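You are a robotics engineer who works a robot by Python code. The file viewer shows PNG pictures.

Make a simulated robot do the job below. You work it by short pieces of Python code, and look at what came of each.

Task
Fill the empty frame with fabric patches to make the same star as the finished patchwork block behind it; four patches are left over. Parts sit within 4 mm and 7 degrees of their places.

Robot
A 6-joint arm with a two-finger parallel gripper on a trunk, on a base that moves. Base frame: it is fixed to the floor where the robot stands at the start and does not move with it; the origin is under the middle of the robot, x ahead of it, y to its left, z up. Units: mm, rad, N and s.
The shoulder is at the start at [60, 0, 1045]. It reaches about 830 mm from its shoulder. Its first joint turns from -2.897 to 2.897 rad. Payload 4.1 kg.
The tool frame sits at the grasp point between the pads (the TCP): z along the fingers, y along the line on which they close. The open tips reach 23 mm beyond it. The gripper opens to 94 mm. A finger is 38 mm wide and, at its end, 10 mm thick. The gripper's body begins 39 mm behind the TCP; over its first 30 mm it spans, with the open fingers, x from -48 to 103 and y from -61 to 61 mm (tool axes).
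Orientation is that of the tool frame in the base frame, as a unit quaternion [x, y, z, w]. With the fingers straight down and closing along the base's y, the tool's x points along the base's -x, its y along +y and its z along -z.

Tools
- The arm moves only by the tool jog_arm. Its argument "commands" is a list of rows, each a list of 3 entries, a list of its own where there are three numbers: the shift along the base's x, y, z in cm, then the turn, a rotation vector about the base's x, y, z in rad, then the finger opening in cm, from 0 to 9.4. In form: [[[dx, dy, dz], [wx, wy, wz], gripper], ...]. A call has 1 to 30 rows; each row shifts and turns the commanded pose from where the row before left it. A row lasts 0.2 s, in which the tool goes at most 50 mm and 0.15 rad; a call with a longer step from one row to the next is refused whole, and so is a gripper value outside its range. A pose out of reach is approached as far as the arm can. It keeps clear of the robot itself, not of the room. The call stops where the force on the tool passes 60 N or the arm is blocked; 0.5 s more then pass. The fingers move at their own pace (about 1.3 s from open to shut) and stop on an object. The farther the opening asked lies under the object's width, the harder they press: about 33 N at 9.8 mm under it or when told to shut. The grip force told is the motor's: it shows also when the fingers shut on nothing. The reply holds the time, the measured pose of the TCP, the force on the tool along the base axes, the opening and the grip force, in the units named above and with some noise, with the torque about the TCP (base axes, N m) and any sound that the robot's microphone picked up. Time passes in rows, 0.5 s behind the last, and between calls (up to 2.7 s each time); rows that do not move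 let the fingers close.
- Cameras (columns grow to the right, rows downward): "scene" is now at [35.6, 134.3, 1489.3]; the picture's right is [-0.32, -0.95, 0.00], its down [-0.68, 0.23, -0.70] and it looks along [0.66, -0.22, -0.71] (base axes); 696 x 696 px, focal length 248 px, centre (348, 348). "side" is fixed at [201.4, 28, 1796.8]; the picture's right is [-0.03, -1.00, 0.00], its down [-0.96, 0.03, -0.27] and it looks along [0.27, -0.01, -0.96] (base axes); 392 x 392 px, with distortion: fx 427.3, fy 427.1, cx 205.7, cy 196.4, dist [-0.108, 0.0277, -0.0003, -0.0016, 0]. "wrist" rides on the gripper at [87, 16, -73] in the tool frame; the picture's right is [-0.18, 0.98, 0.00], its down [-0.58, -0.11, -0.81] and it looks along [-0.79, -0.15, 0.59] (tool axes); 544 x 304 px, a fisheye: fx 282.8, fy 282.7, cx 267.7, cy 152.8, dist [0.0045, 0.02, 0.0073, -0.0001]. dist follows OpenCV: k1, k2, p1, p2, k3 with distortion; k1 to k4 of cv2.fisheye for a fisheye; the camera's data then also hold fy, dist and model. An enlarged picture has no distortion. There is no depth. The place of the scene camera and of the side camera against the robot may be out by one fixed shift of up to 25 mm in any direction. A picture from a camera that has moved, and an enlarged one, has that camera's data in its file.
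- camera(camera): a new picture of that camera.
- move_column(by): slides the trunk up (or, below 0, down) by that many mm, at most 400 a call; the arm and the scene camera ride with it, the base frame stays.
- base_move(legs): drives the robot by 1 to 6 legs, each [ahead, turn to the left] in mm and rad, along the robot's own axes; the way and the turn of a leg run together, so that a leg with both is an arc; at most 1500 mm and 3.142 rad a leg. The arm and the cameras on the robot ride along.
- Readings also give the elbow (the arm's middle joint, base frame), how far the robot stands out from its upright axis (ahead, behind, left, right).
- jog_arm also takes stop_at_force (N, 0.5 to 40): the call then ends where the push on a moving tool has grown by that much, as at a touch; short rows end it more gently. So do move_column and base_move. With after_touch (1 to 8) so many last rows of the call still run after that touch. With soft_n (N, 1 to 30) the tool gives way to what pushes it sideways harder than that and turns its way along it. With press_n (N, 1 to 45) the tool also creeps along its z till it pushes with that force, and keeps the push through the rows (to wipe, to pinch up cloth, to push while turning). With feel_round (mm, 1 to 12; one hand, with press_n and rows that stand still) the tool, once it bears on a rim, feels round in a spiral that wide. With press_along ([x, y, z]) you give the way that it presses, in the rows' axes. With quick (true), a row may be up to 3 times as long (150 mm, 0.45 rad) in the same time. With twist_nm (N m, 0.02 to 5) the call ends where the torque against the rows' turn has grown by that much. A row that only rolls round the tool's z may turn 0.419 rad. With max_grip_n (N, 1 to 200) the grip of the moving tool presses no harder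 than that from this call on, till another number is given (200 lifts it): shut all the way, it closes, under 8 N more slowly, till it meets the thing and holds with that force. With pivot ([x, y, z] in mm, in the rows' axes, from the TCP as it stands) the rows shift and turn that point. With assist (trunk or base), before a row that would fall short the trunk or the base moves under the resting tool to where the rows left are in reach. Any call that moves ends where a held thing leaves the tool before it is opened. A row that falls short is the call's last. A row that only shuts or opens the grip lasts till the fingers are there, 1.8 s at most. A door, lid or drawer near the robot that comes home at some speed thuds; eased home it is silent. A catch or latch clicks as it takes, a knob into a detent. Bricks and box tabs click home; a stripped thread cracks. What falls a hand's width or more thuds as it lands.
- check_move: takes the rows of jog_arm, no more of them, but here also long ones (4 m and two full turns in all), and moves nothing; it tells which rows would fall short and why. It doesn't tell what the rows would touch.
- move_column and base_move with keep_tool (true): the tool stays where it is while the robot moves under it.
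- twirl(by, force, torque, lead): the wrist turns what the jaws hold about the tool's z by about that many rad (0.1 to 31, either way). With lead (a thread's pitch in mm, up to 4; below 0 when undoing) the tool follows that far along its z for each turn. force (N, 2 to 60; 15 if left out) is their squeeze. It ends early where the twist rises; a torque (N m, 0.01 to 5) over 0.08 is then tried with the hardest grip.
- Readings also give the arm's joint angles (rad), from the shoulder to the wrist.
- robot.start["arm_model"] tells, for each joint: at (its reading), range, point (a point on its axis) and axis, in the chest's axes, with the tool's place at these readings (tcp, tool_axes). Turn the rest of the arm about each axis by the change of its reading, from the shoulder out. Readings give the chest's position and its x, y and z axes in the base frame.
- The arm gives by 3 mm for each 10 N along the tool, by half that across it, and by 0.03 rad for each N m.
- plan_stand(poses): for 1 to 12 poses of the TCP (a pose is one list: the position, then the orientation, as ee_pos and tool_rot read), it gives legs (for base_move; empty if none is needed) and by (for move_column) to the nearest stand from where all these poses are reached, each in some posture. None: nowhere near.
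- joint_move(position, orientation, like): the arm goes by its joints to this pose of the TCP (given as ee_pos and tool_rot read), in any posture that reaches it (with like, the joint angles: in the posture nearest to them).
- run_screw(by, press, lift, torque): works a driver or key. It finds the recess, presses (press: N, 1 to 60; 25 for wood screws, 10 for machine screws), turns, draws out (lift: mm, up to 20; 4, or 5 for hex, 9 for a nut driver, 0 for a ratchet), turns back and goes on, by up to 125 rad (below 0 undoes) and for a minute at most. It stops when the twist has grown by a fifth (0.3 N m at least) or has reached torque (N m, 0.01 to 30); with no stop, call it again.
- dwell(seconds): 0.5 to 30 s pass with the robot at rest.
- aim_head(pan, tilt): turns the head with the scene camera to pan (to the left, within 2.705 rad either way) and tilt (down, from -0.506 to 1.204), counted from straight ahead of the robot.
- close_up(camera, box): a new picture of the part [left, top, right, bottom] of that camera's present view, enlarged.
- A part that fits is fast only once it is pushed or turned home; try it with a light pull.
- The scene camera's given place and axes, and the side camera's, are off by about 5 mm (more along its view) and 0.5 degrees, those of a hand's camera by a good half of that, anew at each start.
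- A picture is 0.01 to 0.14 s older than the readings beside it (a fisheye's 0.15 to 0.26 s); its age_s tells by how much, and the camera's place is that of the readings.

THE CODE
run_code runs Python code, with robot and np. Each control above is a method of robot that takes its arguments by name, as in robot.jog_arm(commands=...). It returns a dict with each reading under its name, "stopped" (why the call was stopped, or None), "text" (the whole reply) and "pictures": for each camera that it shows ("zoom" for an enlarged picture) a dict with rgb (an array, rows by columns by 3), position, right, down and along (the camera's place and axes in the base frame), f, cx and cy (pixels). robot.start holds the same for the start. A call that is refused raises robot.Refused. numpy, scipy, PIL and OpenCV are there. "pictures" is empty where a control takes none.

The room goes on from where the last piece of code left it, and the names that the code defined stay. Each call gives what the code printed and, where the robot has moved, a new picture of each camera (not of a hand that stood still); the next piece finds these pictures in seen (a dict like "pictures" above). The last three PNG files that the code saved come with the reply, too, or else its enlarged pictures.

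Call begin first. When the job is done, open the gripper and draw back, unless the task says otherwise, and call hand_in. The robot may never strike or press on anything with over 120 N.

Request:
begin()

```text
The code runs in /workdir/runs/start0.
clock: 0.0
ee_pos: [368.1, -253.6, 1065.4]
tool_rot: [0.0, 1.0, 0.0, 0.0]
contact_force: [-0.1, -0.7, 0.1]
wrist_torque: [-0.02, 0.03, -0.02]
width: 94.2
grasp_force: 0.0
joint angles: [0.689, 0.134, 0.0, 1.866, 0.0, 1.14, -0.688]
elbow: [121.1, -51.5, 1351.7]
trunk travel left (down, up): [-475.0, 115.0]
robot x, y, heading: [0.4, -3.1, -0.002]
stands out: [421.0, 255.0, 272.0, 315.0]
chest position: [-0.4, -0.2, 1045.9]
chest axes: [[1.0, 0.0, 0.0], [0.0, 1.0, 0.0], [0.0, 0.0, 1.0]]
head pan, tilt: [-0.325, 0.794]
at 0 s; pictures: scene, wrist, side
```

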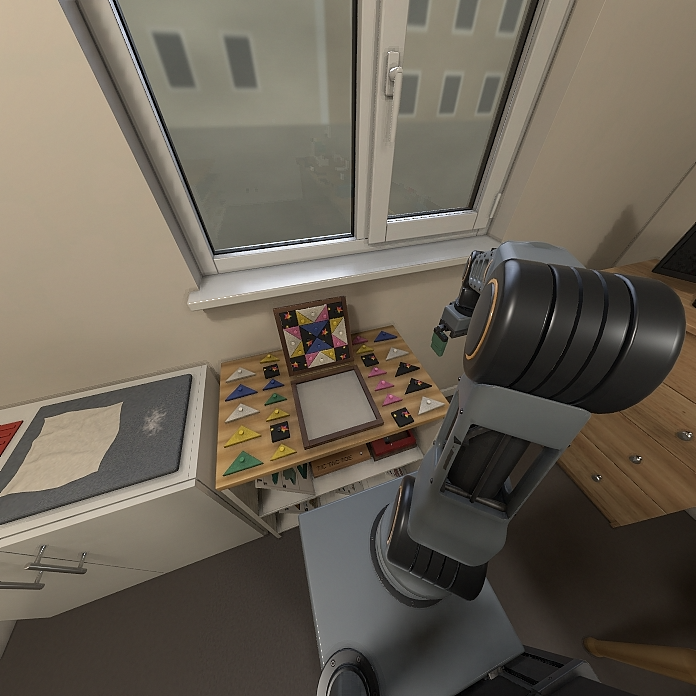

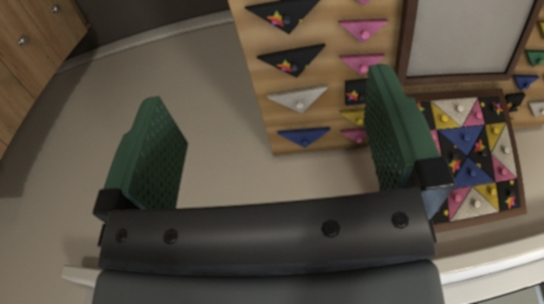

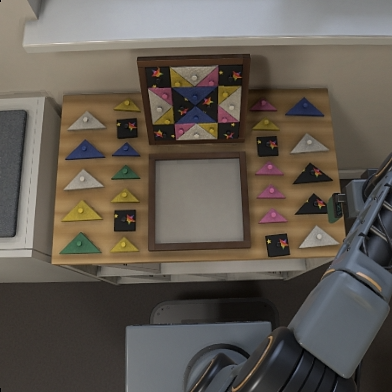

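```python
print(robot.start.keys())
print(robot.start['arm_model'])
for k,v in robot.start['pictures'].items():
    print(k,{a:b for a,b in v.items() if a!='rgb'})
from PIL import Image
r=robot.close_up(camera='side',box=[130,45,260,175])
print(r['text'])
z=r['pictures']['zoom'];print({a:b for a,b in z.items() if a!='rgb'}, z['rgb'].shape)
Image.fromarray(z['rgb']).save('a.png')
r=robot.close_up(camera='side',box=[45,85,225,265])
Image.fromarray(r['pictures']['zoom']['rgb']).save('b.png')
r=robot.close_up(camera='side',box=[175,85,355,265])
Image.fromarray(r['pictures']['zoom']['rgb']).save('c.png')
```

```text
dict_keys(['stopped', 'text', 'clock', 'ee_pos', 'tool_rot', 'contact_force', 'wrist_torque', 'width', 'grasp_force', 'joint angles', 'elbow', 'trunk travel left (down, up)', 'robot x, y, heading', 'stands out', 'chest position', 'chest axes', 'head pan, tilt', 'pictures', 'arm_model'])
{'at': [0.68853, 0.13491, 0.0, 1.86646, 0.0, 1.14022, -0.68853], 'range': [[-2.86234, 2.86234], [-1.46608, 2.05949], [0.0, 0.0], [0.03491, 2.56563], [-2.86234, 2.86234], [-2.00713, 2.00713], [-3.00197, 3.00197]], 'point': [[60.0, 0.0, -160.8], [60.0, 0.0, 0.1], [69.7, -8.0, 92.9], [120.2, -49.5, 304.5], [207.5, -121.4, 292.4], [368.2, -253.6, 196.8], [368.2, -253.6, 126.8]], 'axis': [[0.0, 0.0, -1.0], [0.6354, 0.7722, 0.0], [0.0, 0.0, 0.0], [0.6354, 0.7722, 0.0], [0.7017, -0.5774, -0.4175], [0.6354, 0.7722, -0.0001], [-0.0001, 0.0, -1.0]], 'slides': [False, False, False, False, False, False, False], 'tcp': [368.2, -253.6, 19.8], 'tool_axes': [[-1.0, 0.0, 0.0001], [0.0, 1.0, 0.0], [-0.0001, 0.0, -1.0]]}
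scene {'position': array([  35.6,  134.3, 1489.3]), 'right': array([-0.3185, -0.9479,  0.    ]), 'down': array([-0.6761,  0.2272, -0.701 ]), 'along': array([ 0.6645, -0.2233, -0.7132]), 'f': 247.7, 'cx': 348.0, 'cy': 348.0, 'age_s': 0.035}
wrist {'position': array([ 280.8, -236.5, 1138.4]), 'right': array([ 1.850e-01,  9.827e-01, -2.000e-04]), 'down': array([ 0.5812, -0.1093,  0.8064]), 'along': array([ 0.7924, -0.1494, -0.5914]), 'f': 282.8, 'cx': 267.7, 'cy': 152.8, 'fy': 282.7, 'dist': array([ 0.0045,  0.02  ,  0.0073, -0.0001]), 'model': 'fisheye', 'age_s': 0.229}
side {'position': array([ 201.4,   28. , 1796.8]), 'right': array([-0.0315, -0.9995,  0.    ]), 'down': array([-0.9629,  0.0303, -0.2683]), 'along': array([ 0.2682, -0.0084, -0.9633]), 'f': 427.3, 'cx': 205.7, 'cy': 196.4, 'fy': 427.1, 'dist': array([-0.108 ,  0.0277, -0.0003, -0.0016,  0.    ]), 'model': 'radial', 'age_s': 0.074}
2.96 times; it has an f, cx and cy of its own
{'position': array([ 201.4,   28. , 1796.8]), 'right': array([-0.0315, -0.9995,  0.    ]), 'down': array([-0.9629,  0.0303, -0.2683]), 'along': array([ 0.2682, -0.0084, -0.9633]), 'f': 1263.9, 'cx': 227.8, 'cy': 455.1, 'age_s': 0.074} (392, 392, 3)
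at 0 s; pictures: a.png, b.png, c.png
```

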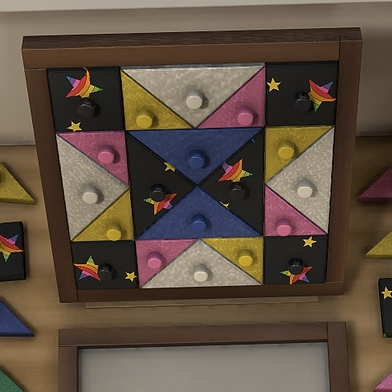

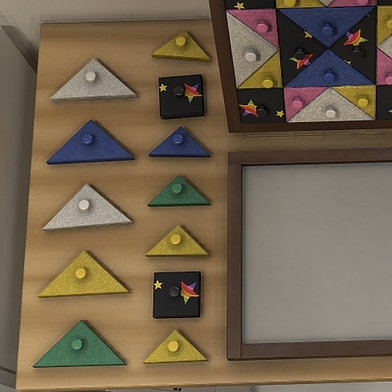

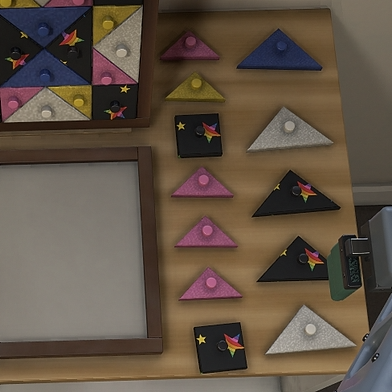

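```python
import cv2
from scipy.spatial.transform import Rotation as Rot
np.set_printoptions(precision=2,suppress=True,linewidth=150)
def Kmat(p): return np.array([[p['f'],0,p['cx']],[0,p.get('fy',p['f']),p['cy']],[0,0,1.]])
def camR(p):
    M=np.stack([p['right'],p['down'],p['along']],1).astype(float)
    u,s,vt=np.linalg.svd(M); return u@vt
def rays(p,uv):
    uv=np.asarray(uv,float).reshape(-1,1,2)
    m=p.get('model')
    if m=='fisheye': n=cv2.fisheye.undistortPoints(uv,Kmat(p),np.array(p['dist'],float))
    elif m=='radial': n=cv2.undistortPoints(uv,Kmat(p),np.array(p['dist'],float))
    else: n=cv2.undistortPoints(uv,Kmat(p),None)
    n=n.reshape(-1,2); d=np.c_[n,np.ones(len(n))]@camR(p).T
    return d/np.linalg.norm(d,axis=1,keepdims=True)
def proj(p,X):
    X=np.asarray(X,float).reshape(-1,3); c=(X-p['position'])@camR(p)
    m=p.get('model'); 
    if m=='fisheye':
        r=np.hypot(c[:,0],c[:,1])+1e-12; th=np.arctan2(r,c[:,2]); k=p['dist']
        td=th*(1+k[0]*th**2+k[1]*th**4+k[2]*th**6+k[3]*th**8)
        n=c[:,:2]*(td/r)[:,None]
    else:
        n=c[:,:2]/c[:,2:]
        if m=='radial':
            k1,k2,p1,p2,k3=p['dist']; x,y=n.T; r2=x*x+y*y; f=1+k1*r2+k2*r2**2+k3*r2**3
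            n=np.c_[x*f+2*p1*x*y+p2*(r2+2*x*x), y*f+p1*(r2+2*y*y)+2*p2*x*y]
    return np.c_[n[:,0]*p['f']+p['cx'], n[:,1]*p.get('fy',p['f'])+p['cy']]
def onz(p,uv,z):
    d=rays(p,uv); t=(z-p['position'][2])/d[:,2]; return p['position']+d*t[:,None]
def tri(obs):
    A=np.zeros((3,3));b=np.zeros(3)
    L=[]
    for p,uv in obs:
        d=rays(p,uv)[0]; M=np.eye(3)-np.outer(d,d); A+=M;b+=M@p['position'];L.append((M,p['position']))
    X=np.linalg.solve(A,b); return X,[round(float(np.linalg.norm(M@(X-o))),1) for M,o in L]
P0=robot.start['pictures']
for a,b in [((149,154),(290,377)),((245,152),(355,362)),((148,251),(305,449)),((250,248),(384,423)),((137,57),(273,309)),((250,54),(346,296)),((52,264),(216,489)),((63,95),(221,361)),((327,88),(393,322))]:
    print(tri([(P0['side'],a),(P0['scene'],b)]))
r=robot.close_up(camera='scene',box=[260,285,400,425])
Image.fromarray(r['pictures']['zoom']['rgb']).save('a.png')
r=robot.close_up(camera='scene',box=[205,280,465,540])
Image.fromarray(r['pictures']['zoom']['rgb']).save('b.png')
```

```text
(array([581.26, 154.23, 831.23]), [1.0, 1.0])
(array([584.65, -78.78, 818.52]), [1.9, 1.9])
(array([353.11, 160.12, 776.55]), [1.7, 1.7])
(array([349.64, -84.25, 789.97]), [2.8, 2.8])
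(array([ 740.15,  158.17, 1000.06]), [1.2, 1.2])
(array([738.17, -89.42, 999.66]), [4.8, 4.8])
(array([329.98, 401.97, 760.29]), [1.7, 1.7])
(array([774.18, 390.33, 790.17]), [0.0, 0.0])
(array([ 763.73, -313.1 ,  803.39]), [2.7, 2.7])
at 0 s; pictures: a.png, b.png
```

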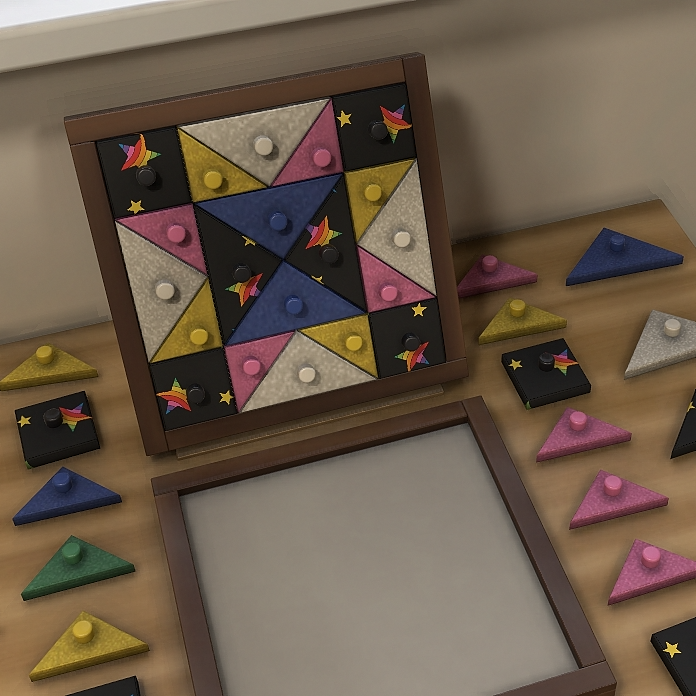

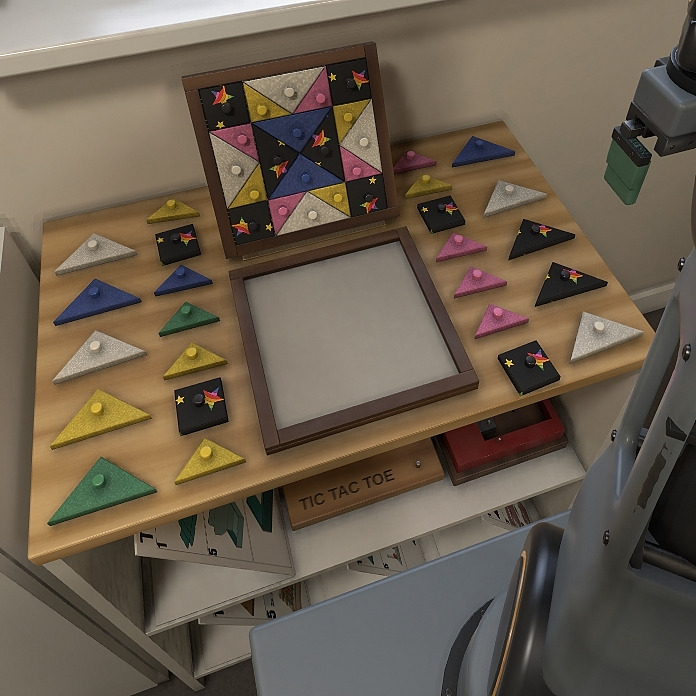

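```python
import time,datetime
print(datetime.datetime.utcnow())
S={'last':robot.start,'grip':9.4}
def Ryaw(psi): return Rot.from_euler('z',psi)*Rot.from_quat([0,1,0,0])
def pose(r=None):
    r=r or S['last']; return np.array(r['ee_pos'],float),Rot.from_quat(r['tool_rot'])
def yawof(R):
    x=R.as_matrix()[:,0]; return np.arctan2(-x[1],-x[0])
def jog(rows,**k):
    r=robot.jog_arm(commands=rows,**k); S['last']=r; S['grip']=rows[-1][2]
    if r['stopped']: print('STOPPED',r['stopped'])
    return r
def rows_to(p0,R0,p,R,g,step=40,astep=0.13,rv=None):
    d=np.array(p,float)-p0; w=(R*R0.inv()).as_rotvec() if rv is None else rv
    n=int(max(1,np.ceil(np.linalg.norm(d)/step),np.ceil(np.linalg.norm(w)/astep)))
    return [[list(map(float,d/n/10)),list(map(float,w/n)),float(g)] for _ in range(n)]
def goto(p,R=None,g=None,step=40,astep=0.13,**k):
    p0,R0=pose(); R=R0 if R is None else R; g=S['grip'] if g is None else g
    rows=rows_to(p0,R0,p,R,g,step,astep)
    while rows:
        r=jog(rows[:30],**k); rows=rows[30:]
        if r['stopped']: break
    return r
def st():
    r=S['last'];p,R=pose();print('t',r['clock'],'p',p,'yaw',round(np.degrees(yawof(R)),2),'z',np.round(R.as_matrix()[:,2],3).tolist(),'F',r['contact_force'],'w',r['width'],'gf',r['grasp_force'],'q',r['joint angles'])
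r=goto([330,-430,1065.]);print(r['text']);st()
print(r['ee_pos'],r['tool_rot'],r['pictures'].keys())
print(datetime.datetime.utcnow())
```

```text
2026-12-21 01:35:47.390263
clock: 1.5
ee_pos: [329.7, -430.7, 1062.9]
tool_rot: [0.0, 1.0, 0.001, 0.0]
contact_force: [-0.4, 1.4, 0.6]
wrist_torque: [-0.02, -0.01, 0.04]
width: 94.2
grasp_force: 0.0
joint angles: [1.011, 0.476, 0.0, 1.395, 0.002, 1.272, -1.012]
elbow: [156.0, -146.8, 1302.5]
joints allow a turn about the tool's z of: [4.014, -1.92]
trunk travel left (down, up): [-475.0, 115.0]
robot x, y, heading: [0.4, -3.1, -0.002]
stands out: [381.0, 255.0, 272.0, 491.0]
chest position: [-0.4, 0.0, 1045.9]
chest axes: [[1.0, 0.0, 0.0], [0.0, 1.0, -0.0002], [0.0, 0.0002, 1.0]]
head pan, tilt: [-0.325, 0.794]
t 1.5 p [ 329.7 -430.7 1062.9] yaw -0.0 z [0.0, 0.002, -1.0] F [-0.4, 1.4, 0.6] w 94.2 gf 0.0 q [1.011, 0.476, 0.0, 1.395, 0.002, 1.272, -1.012]
[329.7, -430.7, 1062.9] [0.0, 1.0, 0.001, 0.0] dict_keys([])
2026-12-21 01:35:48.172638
at 2 s; pictures: scene, wrist, side
```

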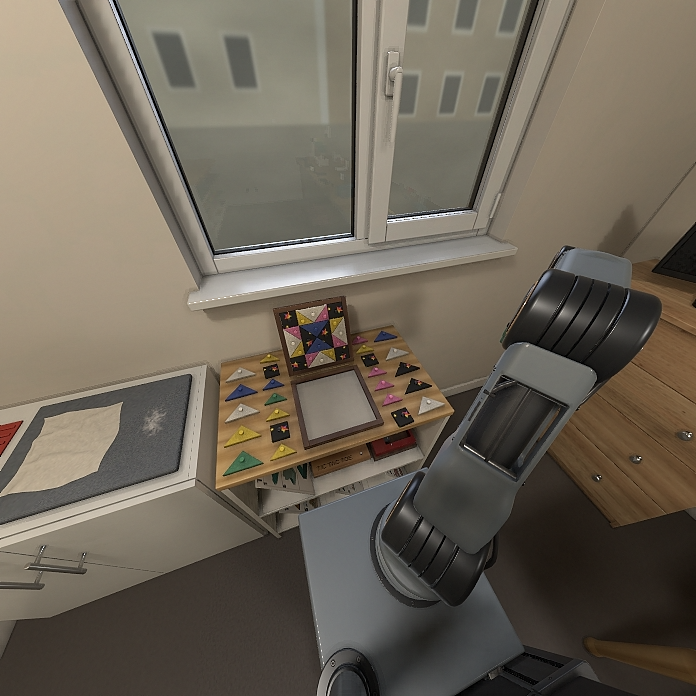

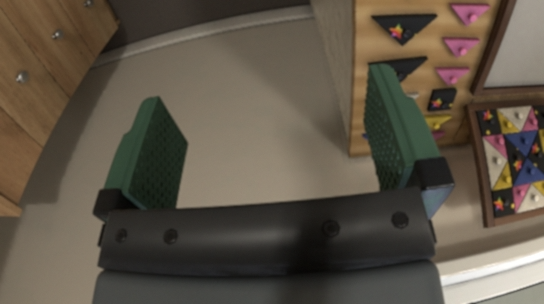

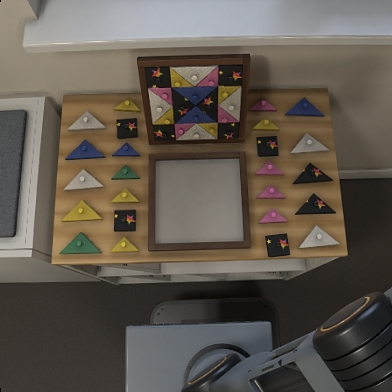

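```python
def mosaic(cam,box,tile,f=None,ov=6):
    l,t,rr,b=box; tiles=[]
    tw,th=tile
    nx=int(np.ceil((rr-l-ov)/(tw-ov))); ny=int(np.ceil((b-t-ov)/(th-ov)))
    for y in np.linspace(t,b-th,ny):
        for x in np.linspace(l,rr-tw,nx):
            x=int(round(x));y=int(round(y))
            tiles.append(robot.close_up(camera=cam,box=[x,y,x+tw,y+th])['pictures']['zoom'])
    return tiles
def stitch(tiles,f):
    p0=tiles[0]; ext=[]
    for z in tiles:
        h,w=z['rgb'].shape[:2]
        ext.append([(-z['cx'])/z['f'],(-z['cy'])/z['f'],(w-z['cx'])/z['f'],(h-z['cy'])/z['f']])
    ext=np.array(ext); x0,y0=ext[:,:2].min(0); x1,y1=ext[:,2:].max(0)
    W=int((x1-x0)*f);H=int((y1-y0)*f); cx=-x0*f;cy=-y0*f
    acc=np.zeros((H,W,3),np.float32);ws=np.zeros((H,W),np.float32)
    for z in tiles:
        h,w=z['rgb'].shape[:2]; s=f/z['f']
        M=np.array([[s,0,cx-s*z['cx']],[0,s,cy-s*z['cy']]])
        wt=np.minimum.outer(np.minimum(np.arange(h),np.arange(h)[::-1]),np.minimum(np.arange(w),np.arange(w)[::-1])).astype(np.float32)**2
        wi=cv2.warpAffine(wt,M,(W,H)); acc+=cv2.warpAffine(z['rgb'].astype(np.float32),M,(W,H),flags=cv2.INTER_CUBIC,borderMode=cv2.BORDER_REPLICATE)*wi[...,None]; ws+=wi
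    out={k:p0[k] for k in ('position','right','down','along')}
    out.update(rgb=np.clip(acc/np.maximum(ws,1e-6)[...,None],0,255).astype(np.uint8),f=f,cx=cx,cy=cy)
    return out
t0=time.time()
T=mosaic('side',[40,80,356,272],(66,66))
for z in T[:3]: print({a:b for a,b in z.items() if a!='rgb'}, z['rgb'].shape)
SM=stitch(T,2500.); print(SM['rgb'].shape,time.time()-t0,len(T), robot.camera(camera='side')['text'])
Image.fromarray(SM['rgb']).save('sm.png')
```

```text
{'position': array([ 201.4,   28. , 1796.8]), 'right': array([-0.03, -1.  ,  0.  ]), 'down': array([-0.96,  0.03, -0.27]), 'along': array([ 0.27, -0.01, -0.96]), 'f': 2427.7, 'cx': 961.9, 'cy': 678.4, 'age_s': 0.037} (392, 392, 3)
{'position': array([ 201.4,   28. , 1796.8]), 'right': array([-0.03, -1.  ,  0.  ]), 'down': array([-0.96,  0.03, -0.27]), 'along': array([ 0.27, -0.01, -0.96]), 'f': 2475.1, 'cx': 679.9, 'cy': 684.5, 'age_s': 0.037} (392, 392, 3)
{'position': array([ 201.4,   28. , 1796.8]), 'right': array([-0.03, -1.  ,  0.  ]), 'down': array([-0.96,  0.03, -0.27]), 'along': array([ 0.27, -0.01, -0.96]), 'f': 2497.9, 'cx': 388.5, 'cy': 687.2, 'age_s': 0.037} (392, 392, 3)
(1152, 1890, 3) 15.877408504486084 24 taken
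at 2 s; pictures: sm.png
```

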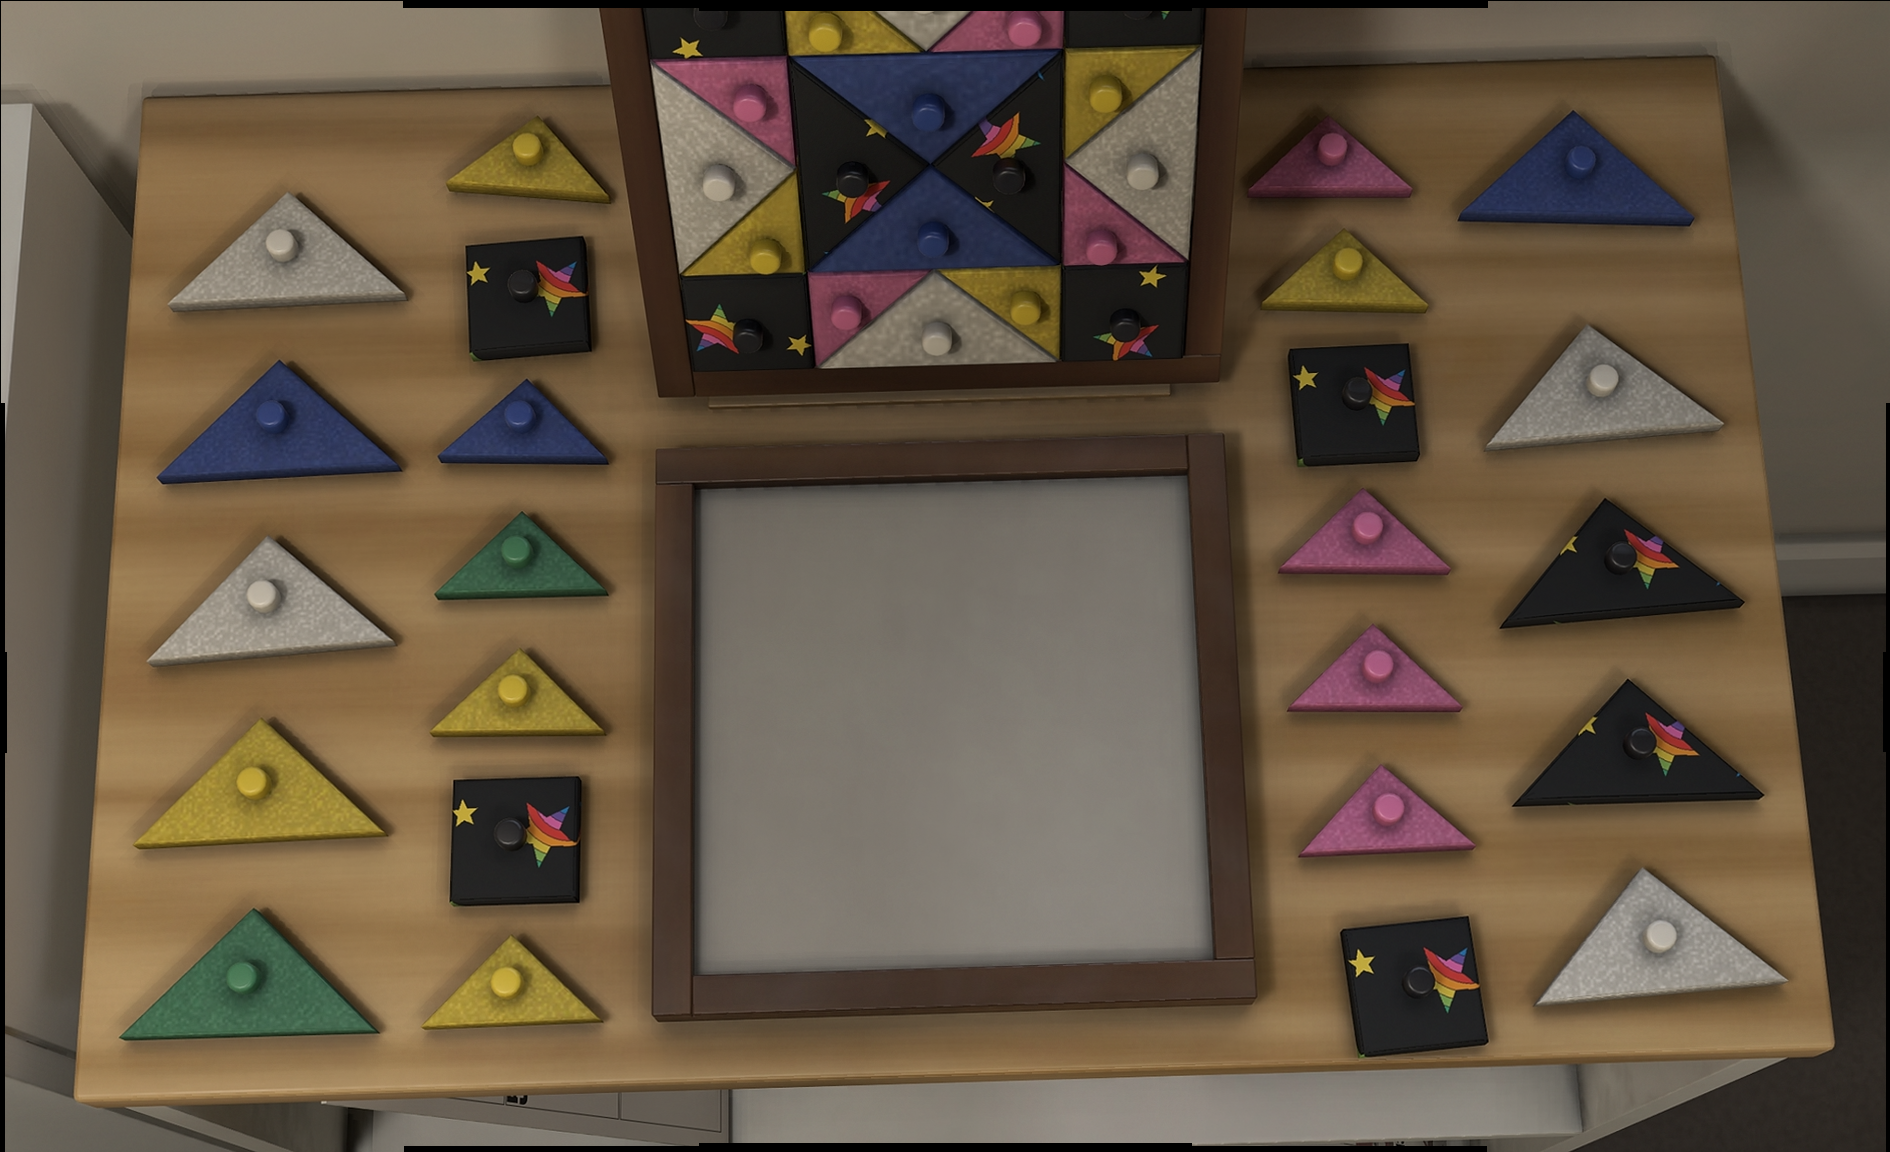

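```python
a=robot.close_up(camera='scene',box=[170,250,270,350])['pictures']['zoom']
b=robot.close_up(camera='side',box=[0,0,100,100])['pictures']['zoom']
Image.fromarray(a['rgb']).save('a.png');Image.fromarray(b['rgb']).save('b.png')
print(tri([(P0['side'],(24,45)),(P0['scene'],(188,301))]))
r=goto([400,-150,1000.]);st()
w=robot.camera(camera='wrist')['pictures']['wrist']
z=robot.close_up(camera='wrist',box=[130,0,410,200])['pictures']['zoom'];print({a:b for a,b in z.items() if a!='rgb'}, z['rgb'].shape)
print({a:b for a,b in w.items() if a!='rgb'})
Image.fromarray(z['rgb']).save('c.png')
```

```text
(array([ 717.37,  369.52, 1092.84]), [1.0, 1.0])
t 3.6 p [ 399.5 -148.7 1003.2] yaw -0.0 z [0.0, -0.002, -1.0] F [-0.2, -0.3, 0.1] w 94.2 gf 0.1 q [0.412, 0.134, 0.0, 2.07, -0.003, 0.937, -0.41]
{'position': array([ 312.2, -132.4, 1074.5]), 'right': array([ 0.19,  0.98, -0.  ]), 'down': array([ 0.58, -0.11,  0.81]), 'along': array([ 0.79, -0.15, -0.59]), 'f': 453.3, 'cx': 266.5, 'cy': 379.0, 'age_s': 0.252} (544, 544, 3)
{'position': array([ 312.2, -132.4, 1074.5]), 'right': array([ 0.19,  0.98, -0.  ]), 'down': array([ 0.58, -0.11,  0.81]), 'along': array([ 0.79, -0.15, -0.59]), 'f': 282.8, 'cx': 267.7, 'cy': 152.8, 'fy': 282.7, 'dist': array([ 0.  ,  0.02,  0.01, -0.  ]), 'model': 'fisheye', 'age_s': 0.252}
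at 4 s; pictures: scene, wrist, side, a.png, b.png, c.png
```

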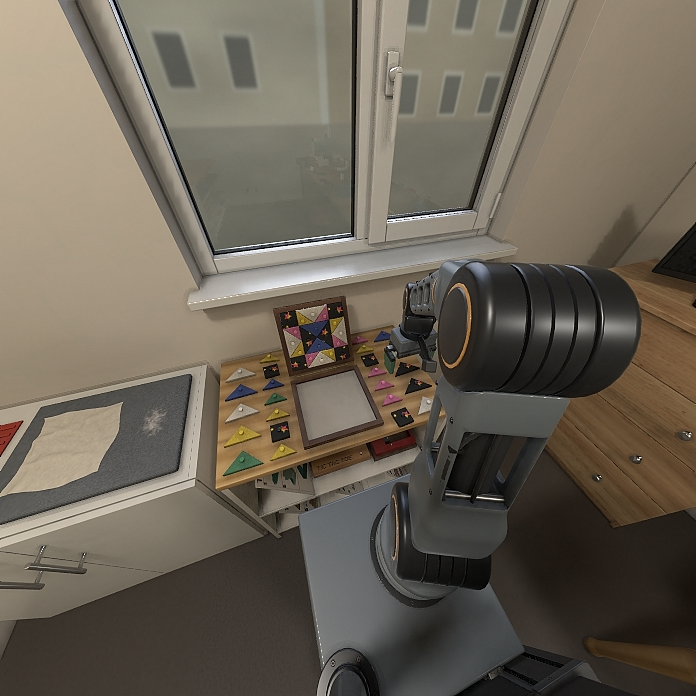

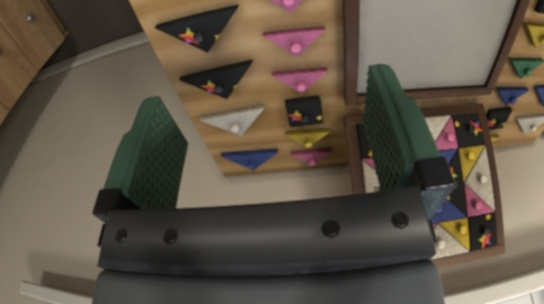

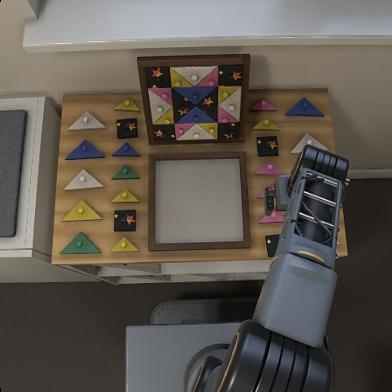

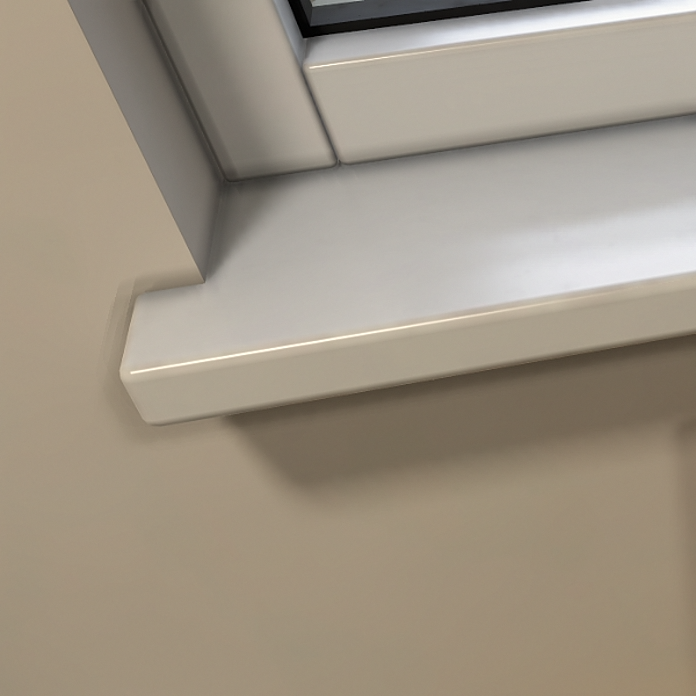

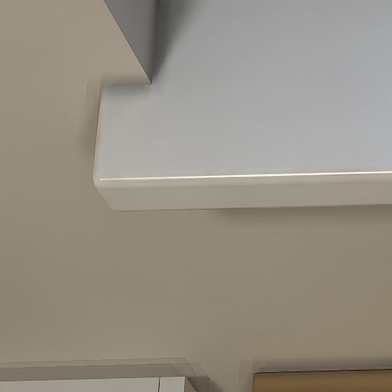

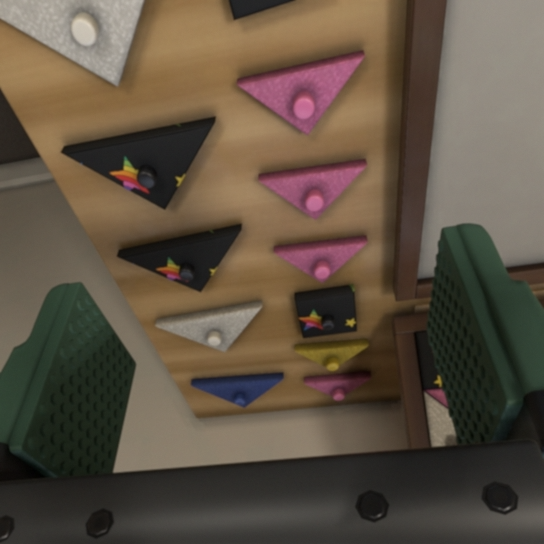

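```python
print('plate',tri([(P0['side'],(126,326)),(P0['scene'],(299,515))]))
print('sill top',tri([(b,(97,180)),(a,(125,374))]),'bot',tri([(b,(112,210)),(a,(150,424))]), 'wall',tri([(b,(151,84)),(a,(203,283))]))
KN={'Ly1':(527,147),'Lk1':(521,285),'Lb_s':(519,414),'Lg_s':(516,549),'Ly2':(513,689),'Lk2':(508,833),'Ly3':(506,982),
'LW1':(281,244),'LB':(270,414),'LW2':(262,595),'LY':(251,782),'LG':(241,977),
'Rp1':(1333,148),'Ry':(1348,262),'Rk1':(1358,391),'Rp2':(1368,526),'Rp3':(1379,664),'Rp4':(1389,808),'Rk2':(1419,981),
'RB':(1581,159),'RW1':(1603,379),'RK1':(1621,556),'RK2':(1641,742),'RW2':(1661,936)}
for k,v in KN.items():
    X=onz(SM,[v],812)[0]; print(k,X, round(np.hypot(X[0]-60,X[1])))
print(robot.plan_stand(poses=[[730,-245,825,0,1,0,0],[730,210,825,0,1,0,0],[685,320,825,0,1,0,0],[370,-160,825,0,1,0,0],[390,40,825,0,1,0,0]]))
c=robot.close_up(camera='side',box=[100,230,262,392])['pictures']['zoom']
Image.fromarray(c['rgb']).save('a.png')
c=robot.close_up(camera='scene',box=[200,400,496,696])['pictures']['zoom']
Image.fromarray(c['rgb']).save('b.png')
```

```text
plate (array([181.33, 197.97, 854.58]), [0.9, 0.9])
sill top (array([ 726.62,  377.06, 1079.18]), [0.6, 0.6]) bot (array([ 723.99,  377.68, 1056.22]), [0.0, 0.0]) wall (array([ 784.19,  351.43, 1081.79]), [0.3, 0.3])
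Ly1 [731.27 213.4  812.  ] 704
Lk1 [665.85 214.77 812.  ] 643
Lb_s [606.53 214.5  812.  ] 587
Lg_s [546.32 214.6  812.  ] 532
Ly2 [485.79 214.65 812.  ] 477
Lk2 [425.5  215.47 812.  ] 424
Ly3 [365.05 215.04 812.  ] 373
LW1 [688.34 318.46 812.  ] 704
LB [609.84 319.6  812.  ] 636
LW2 [529.51 319.23 812.  ] 568
LY [449.93 319.97 812.  ] 504
LG [370.35 320.13 812.  ] 446
Rp1 [ 719.73 -137.56  812.  ] 674
Ry [ 665.43 -140.31  812.  ] 621
Rk1 [ 605.8  -140.38  812.  ] 564
Rp2 [ 545.27 -140.26  812.  ] 505
Rp3 [ 485.28 -140.46  812.  ] 448
Rp4 [ 424.64 -140.06  812.  ] 391
Rk2 [ 354.05 -146.73  812.  ] 329
RB [ 711.05 -245.04  812.  ] 696
RW1 [ 607.99 -244.6   812.  ] 600
RK1 [ 528.79 -244.38  812.  ] 529
RK2 [ 448.9 -244.6  812. ] 459
RW2 [ 369.03 -244.48  812.  ] 394
{'stopped': None, 'text': 'legs: None\nby: None', 'legs': None, 'by': None, 'pictures': {}}
at 4 s; pictures: scene, wrist, side, a.png, b.png
```

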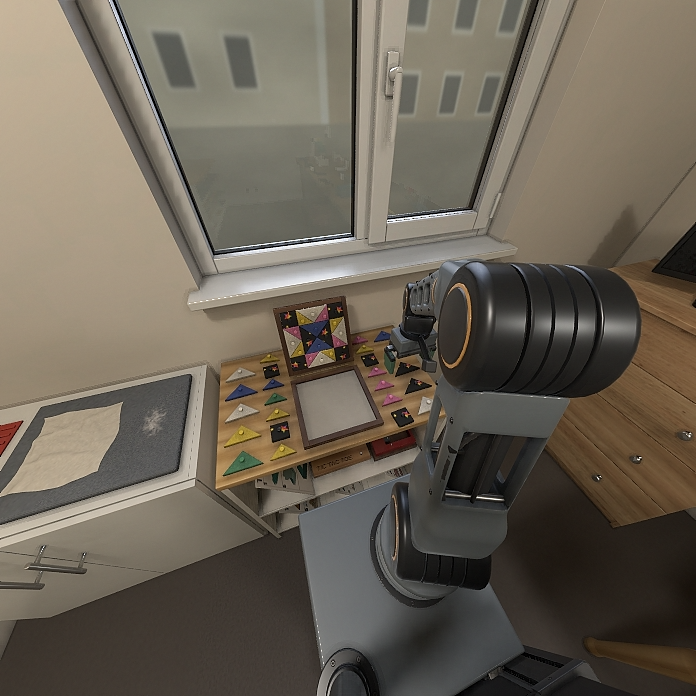

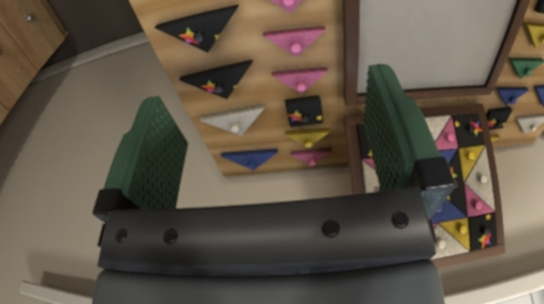

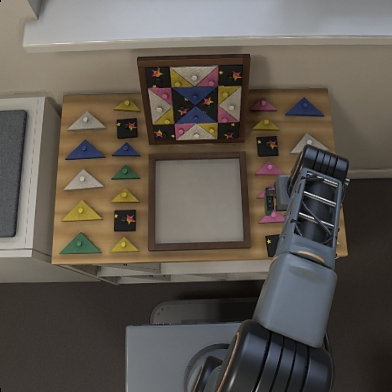

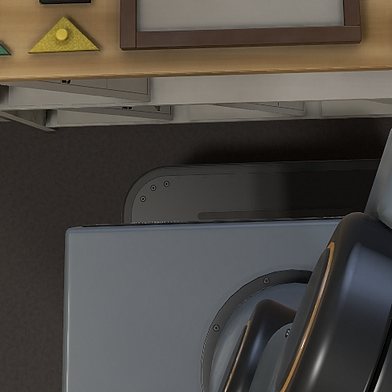

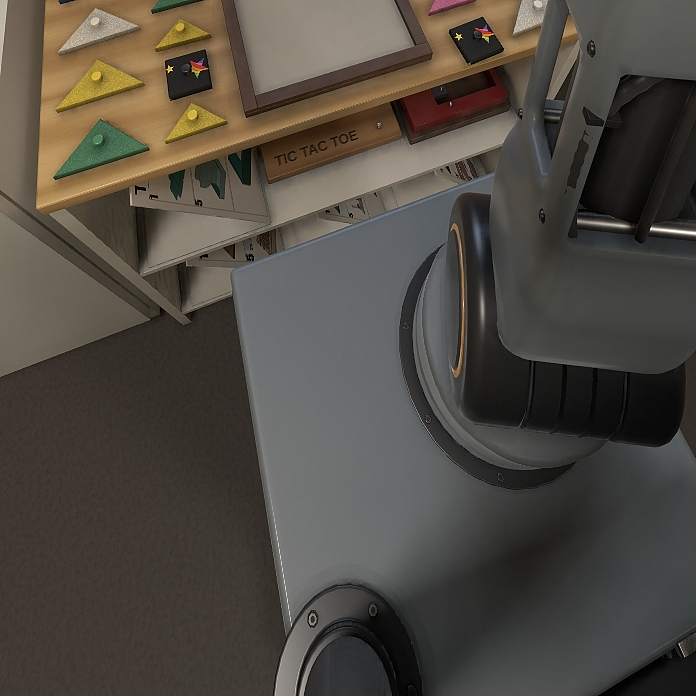

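```python
p0,R0=pose()
def chk(p,R):
    p0,R0=pose()
    return robot.check_move(commands=[[list(map(float,(np.array(p)-p0)/10)),list(map(float,(R*R0.inv()).as_rotvec())),S['grip']]])['text']
for k in ['Ly1','LW1','Lk1','LB','Rp1','RB','Rk2']:
    X=onz(SM,[KN[k]],812)[0]+[0,0,15]
    print(k,X,chk(X,Ryaw(0)))
    print('   ',robot.plan_stand(poses=[list(map(float,X))+[0,1,0,0]])['text'].replace('\n',' '))
```

```text
Ly1 [731.27 213.4  827.  ] would fall short: row 1 (row 1: the arm is stretched; short by 65.0 mm and 0.0 rad; no clear posture reaches the last pose from here; it does with the base 200.0 mm ahead and 0.0 to the left; with assist the robot looks for a place from which the rows are in reach)
    legs: None by: None
LW1 [688.34 318.46 827.  ] would fall short: row 1 (row 1: the arm is stretched; short by 67.0 mm and 0.0 rad; no clear posture reaches the last pose from here; it does with the base 200.0 mm ahead and 0.0 to the left; with assist the robot looks for a place from which the rows are in reach)
    legs: None by: None
Lk1 [665.85 214.77 827.  ] every row is in reach
    legs: [[0.0, -1.571], [-150.0, 0.0], [0.0, 1.571]] by: 0.0
LB [609.84 319.6  827.  ] every row is in reach
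    legs: [[0.0, -1.571], [-225.0, 0.0], [0.0, 1.571]] by: 0.0
Rp1 [ 719.73 -137.56  827.  ] would fall short: row 1 (row 1: the arm is stretched; short by 26.0 mm and 0.0 rad; no clear posture reaches the last pose from here; it does with the base 100.0 mm ahead and 0.0 to the left; it does with the tool turned by [0.0, -0.524, 0.0] rad about the base axes; with assist the robot looks for a place from which the rows are in reach)
    legs: [[0.0, -0.927], [750.0, 0.0], [0.0, 0.927]] by: 0.0
RB [ 711.05 -245.04  827.  ] would fall short: row 1 (row 1: the arm is stretched; short by 52.0 mm and 0.0 rad; no clear posture reaches the last pose from here; it does with the base 100.0 mm ahead and 0.0 to the left; with assist the robot looks for a place from which the rows are in reach)
    legs: [[0.0, -1.107], [670.8, 0.0], [0.0, 1.107]] by: 0.0
Rk2 [ 354.05 -146.73  827.  ] every row is in reach
    legs: [] by: 0.0
at 4 s; pictures: scene, wrist, side
```

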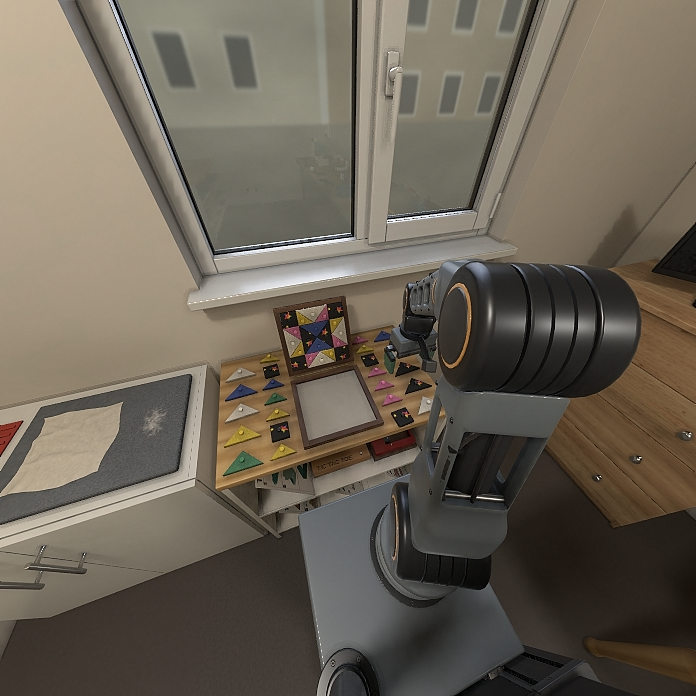

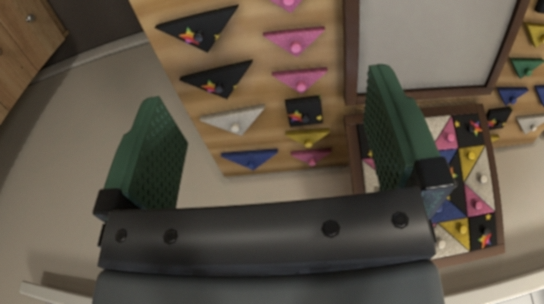

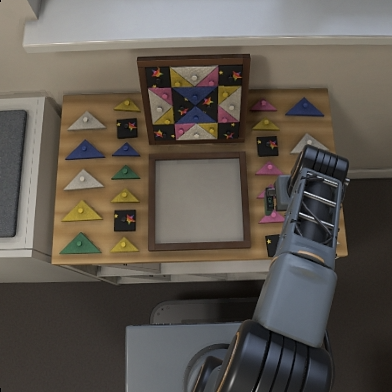

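```python
print('cabinet',tri([(P0['side'],(45,97)),(P0['scene'],(207,364))]))
for i in range(6):
    r=robot.dwell(seconds=0.5); S['last']=r
    w=robot.camera(camera='wrist')['pictures']['wrist']
    print(r['clock'],r['ee_pos'],r['tool_rot'],r['joint angles'],r['contact_force'],w['position'].tolist(),w['along'].tolist(),w['right'].tolist())
print(r['text'])
print(robot.camera(camera='wrist').keys())
```

```text
cabinet (array([765.61, 435.5 , 799.  ]), [0.0, 0.0])
4.1 [399.5, -148.5, 1003.6] [0.0, 1.0, 0.0, 0.0] [0.414, 0.134, 0.0, 2.068, 0.0, 0.939, -0.414] [-0.1, 1.3, 0.8] [312.1, -132.4, 1074.8] [0.7924, -0.149, -0.5914] [0.1846, 0.9828, -0.0001]
4.6 [399.5, -148.6, 1003.6] [0.0, 1.0, 0.0, 0.0] [0.414, 0.134, 0.0, 2.068, 0.0, 0.939, -0.414] [0.9, -0.3, -0.1] [312.3, -132.2, 1075.9] [0.7926, -0.1484, -0.5914] [0.1839, 0.9829, -0.0003]
5.1 [399.5, -148.6, 1003.6] [0.0, 1.0, 0.0, 0.0] [0.414, 0.134, 0.0, 2.068, 0.0, 0.939, -0.414] [-0.3, 0.1, -0.7] [312.3, -132.2, 1075.9] [0.7926, -0.1485, -0.5914] [0.1839, 0.9829, -0.0003]
5.6 [399.5, -148.6, 1003.6] [0.0, 1.0, 0.0, 0.0] [0.414, 0.134, 0.0, 2.068, 0.0, 0.939, -0.414] [0.7, 0.1, 0.1] [312.3, -132.2, 1076.0] [0.7926, -0.1485, -0.5914] [0.1839, 0.9829, -0.0003]
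6.2 [399.5, -148.6, 1003.6] [0.0, 1.0, 0.0, 0.0] [0.414, 0.134, 0.0, 2.068, 0.0, 0.939, -0.414] [-0.4, 0.0, -0.1] [312.3, -132.2, 1076.0] [0.7926, -0.1485, -0.5914] [0.1839, 0.9829, -0.0003]
6.7 [399.5, -148.6, 1003.6] [0.0, 1.0, 0.0, 0.0] [0.414, 0.134, 0.0, 2.068, 0.0, 0.939, -0.414] [-0.4, -0.7, 1.0] [312.3, -132.2, 1076.0] [0.7926, -0.1485, -0.5914] [0.1839, 0.9829, -0.0003]
clock: 6.7
ee_pos: [399.5, -148.6, 1003.6]
tool_rot: [0.0, 1.0, 0.0, 0.0]
contact_force: [-0.4, -0.7, 1.0]
mean force: [-0.25, -0.12, 0.03]
wrist_torque: [0.02, -0.01, -0.02]
width: 94.2
grasp_force: 0.0
joint angles: [0.414, 0.134, 0.0, 2.068, 0.0, 0.939, -0.414]
elbow: [130.9, -30.1, 1349.7]
trunk travel left (down, up): [-475.0, 115.0]
robot x, y, heading: [0.4, -3.1, -0.002]
stands out: [453.0, 255.0, 272.0, 268.0]
chest position: [-0.4, -0.2, 1045.9]
chest axes: [[1.0, 0.0, 0.0], [0.0, 1.0, 0.0], [0.0, 0.0, 1.0]]
head pan, tilt: [-0.325, 0.794]
dict_keys(['stopped', 'text', 'taken', 'pictures'])
at 7 s; pictures: scene, wrist, side
```

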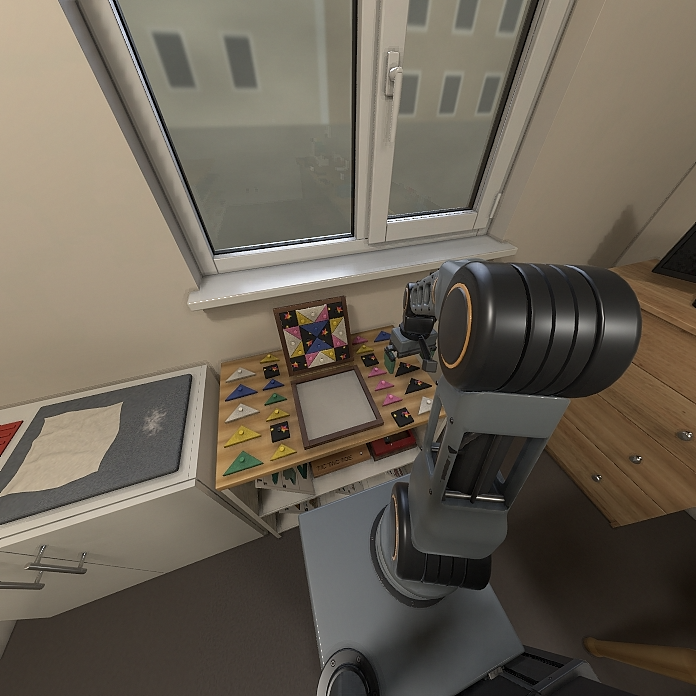

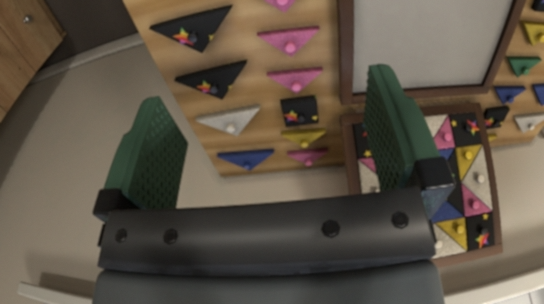

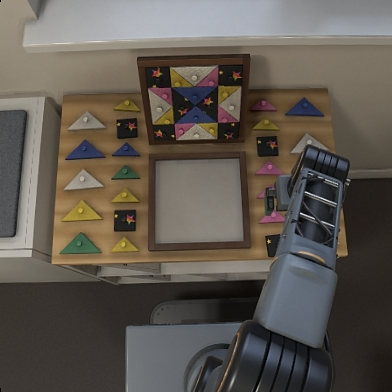

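```python
def curyaw():
    q=S['last']['joint angles']; y0=-(q[0]+q[6]); y=yawof(pose()[1])
    return y+2*np.pi*np.round((y0-y)/(2*np.pi))
def go(p,yaw=None,g=None,step=40,astep=0.14,**k):
    "yaw in degrees, unwrapped; tool vertical"
    p0,R0=pose(); y0=curyaw(); y=y0 if yaw is None else np.radians(yaw); g=S['grip'] if g is None else g
    d=np.array(p,float)-p0
    n=int(max(1,np.ceil(np.linalg.norm(d)/step),np.ceil(abs(y-y0)/astep),np.ceil((Ryaw(y0)*R0.inv()).magnitude()/0.04)))
    E=(Ryaw(y0).inv()*R0).as_rotvec()
    Rs=[Ryaw(y0+(y-y0)*i/n)*Rot.from_rotvec(E*(1-i/n)) for i in range(n+1)]
    rows=[[list(map(float,d/n/10)),list(map(float,(Rs[i+1]*Rs[i].inv()).as_rotvec())),float(g)] for i in range(n)]
    while rows:
        r=jog(rows[:30],**k); rows=rows[30:]
        if r['stopped']: break
    return r
def dwell(s=1.0):
    r=robot.dwell(seconds=s); S['last']=r; return r
def wview(box=(90,0,450,215),tile=(135,135),f=900.):
    V=stitch(mosaic('wrist',box,tile,ov=10),f); V['ee']=pose(); V['q']=S['last']['joint angles']; V['w']=S['last']['width']; return V
views=[]
def addview(p,yaw):
    go(p,yaw); dwell(1.5); st(); V=wview(); views.append(V); return V
V=addview([400,-200,920],0)
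print(V['rgb'].shape)
Image.fromarray(V['rgb']).save('a.png')
V=addview([500,-80,920],-80)
Image.fromarray(V['rgb']).save('b.png')
V=addview([500,-230,920],80)
Image.fromarray(V['rgb']).save('c.png')
```

```text
t 9.2 p [ 399.  -201.8  915.7] yaw -0.0 z [0.0, 0.0, -1.0] F [0.0, 0.2, -0.6] w 94.2 gf 0.0 q [0.536, 0.368, 0.0, 2.056, 0.0, 0.717, -0.536]
(891, 1479, 3)
t 13.0 p [503.  -77.8 921.4] yaw -80.02 z [-0.003, 0.003, -1.0] F [0.5, 0.8, -0.6] w 94.2 gf 0.1 q [0.176, 0.494, 0.0, 1.831, 0.003, 0.819, 1.215]
t 19.0 p [ 500.2 -231.1  918.2] yaw 80.18 z [-0.001, 0.002, -1.0] F [0.5, -0.8, -0.1] w 94.2 gf 0.1 q [0.483, 0.621, 0.0, 1.62, 0.002, 0.902, -1.881]
at 19 s; pictures: scene, wrist, side, a.png, b.png, c.png
```

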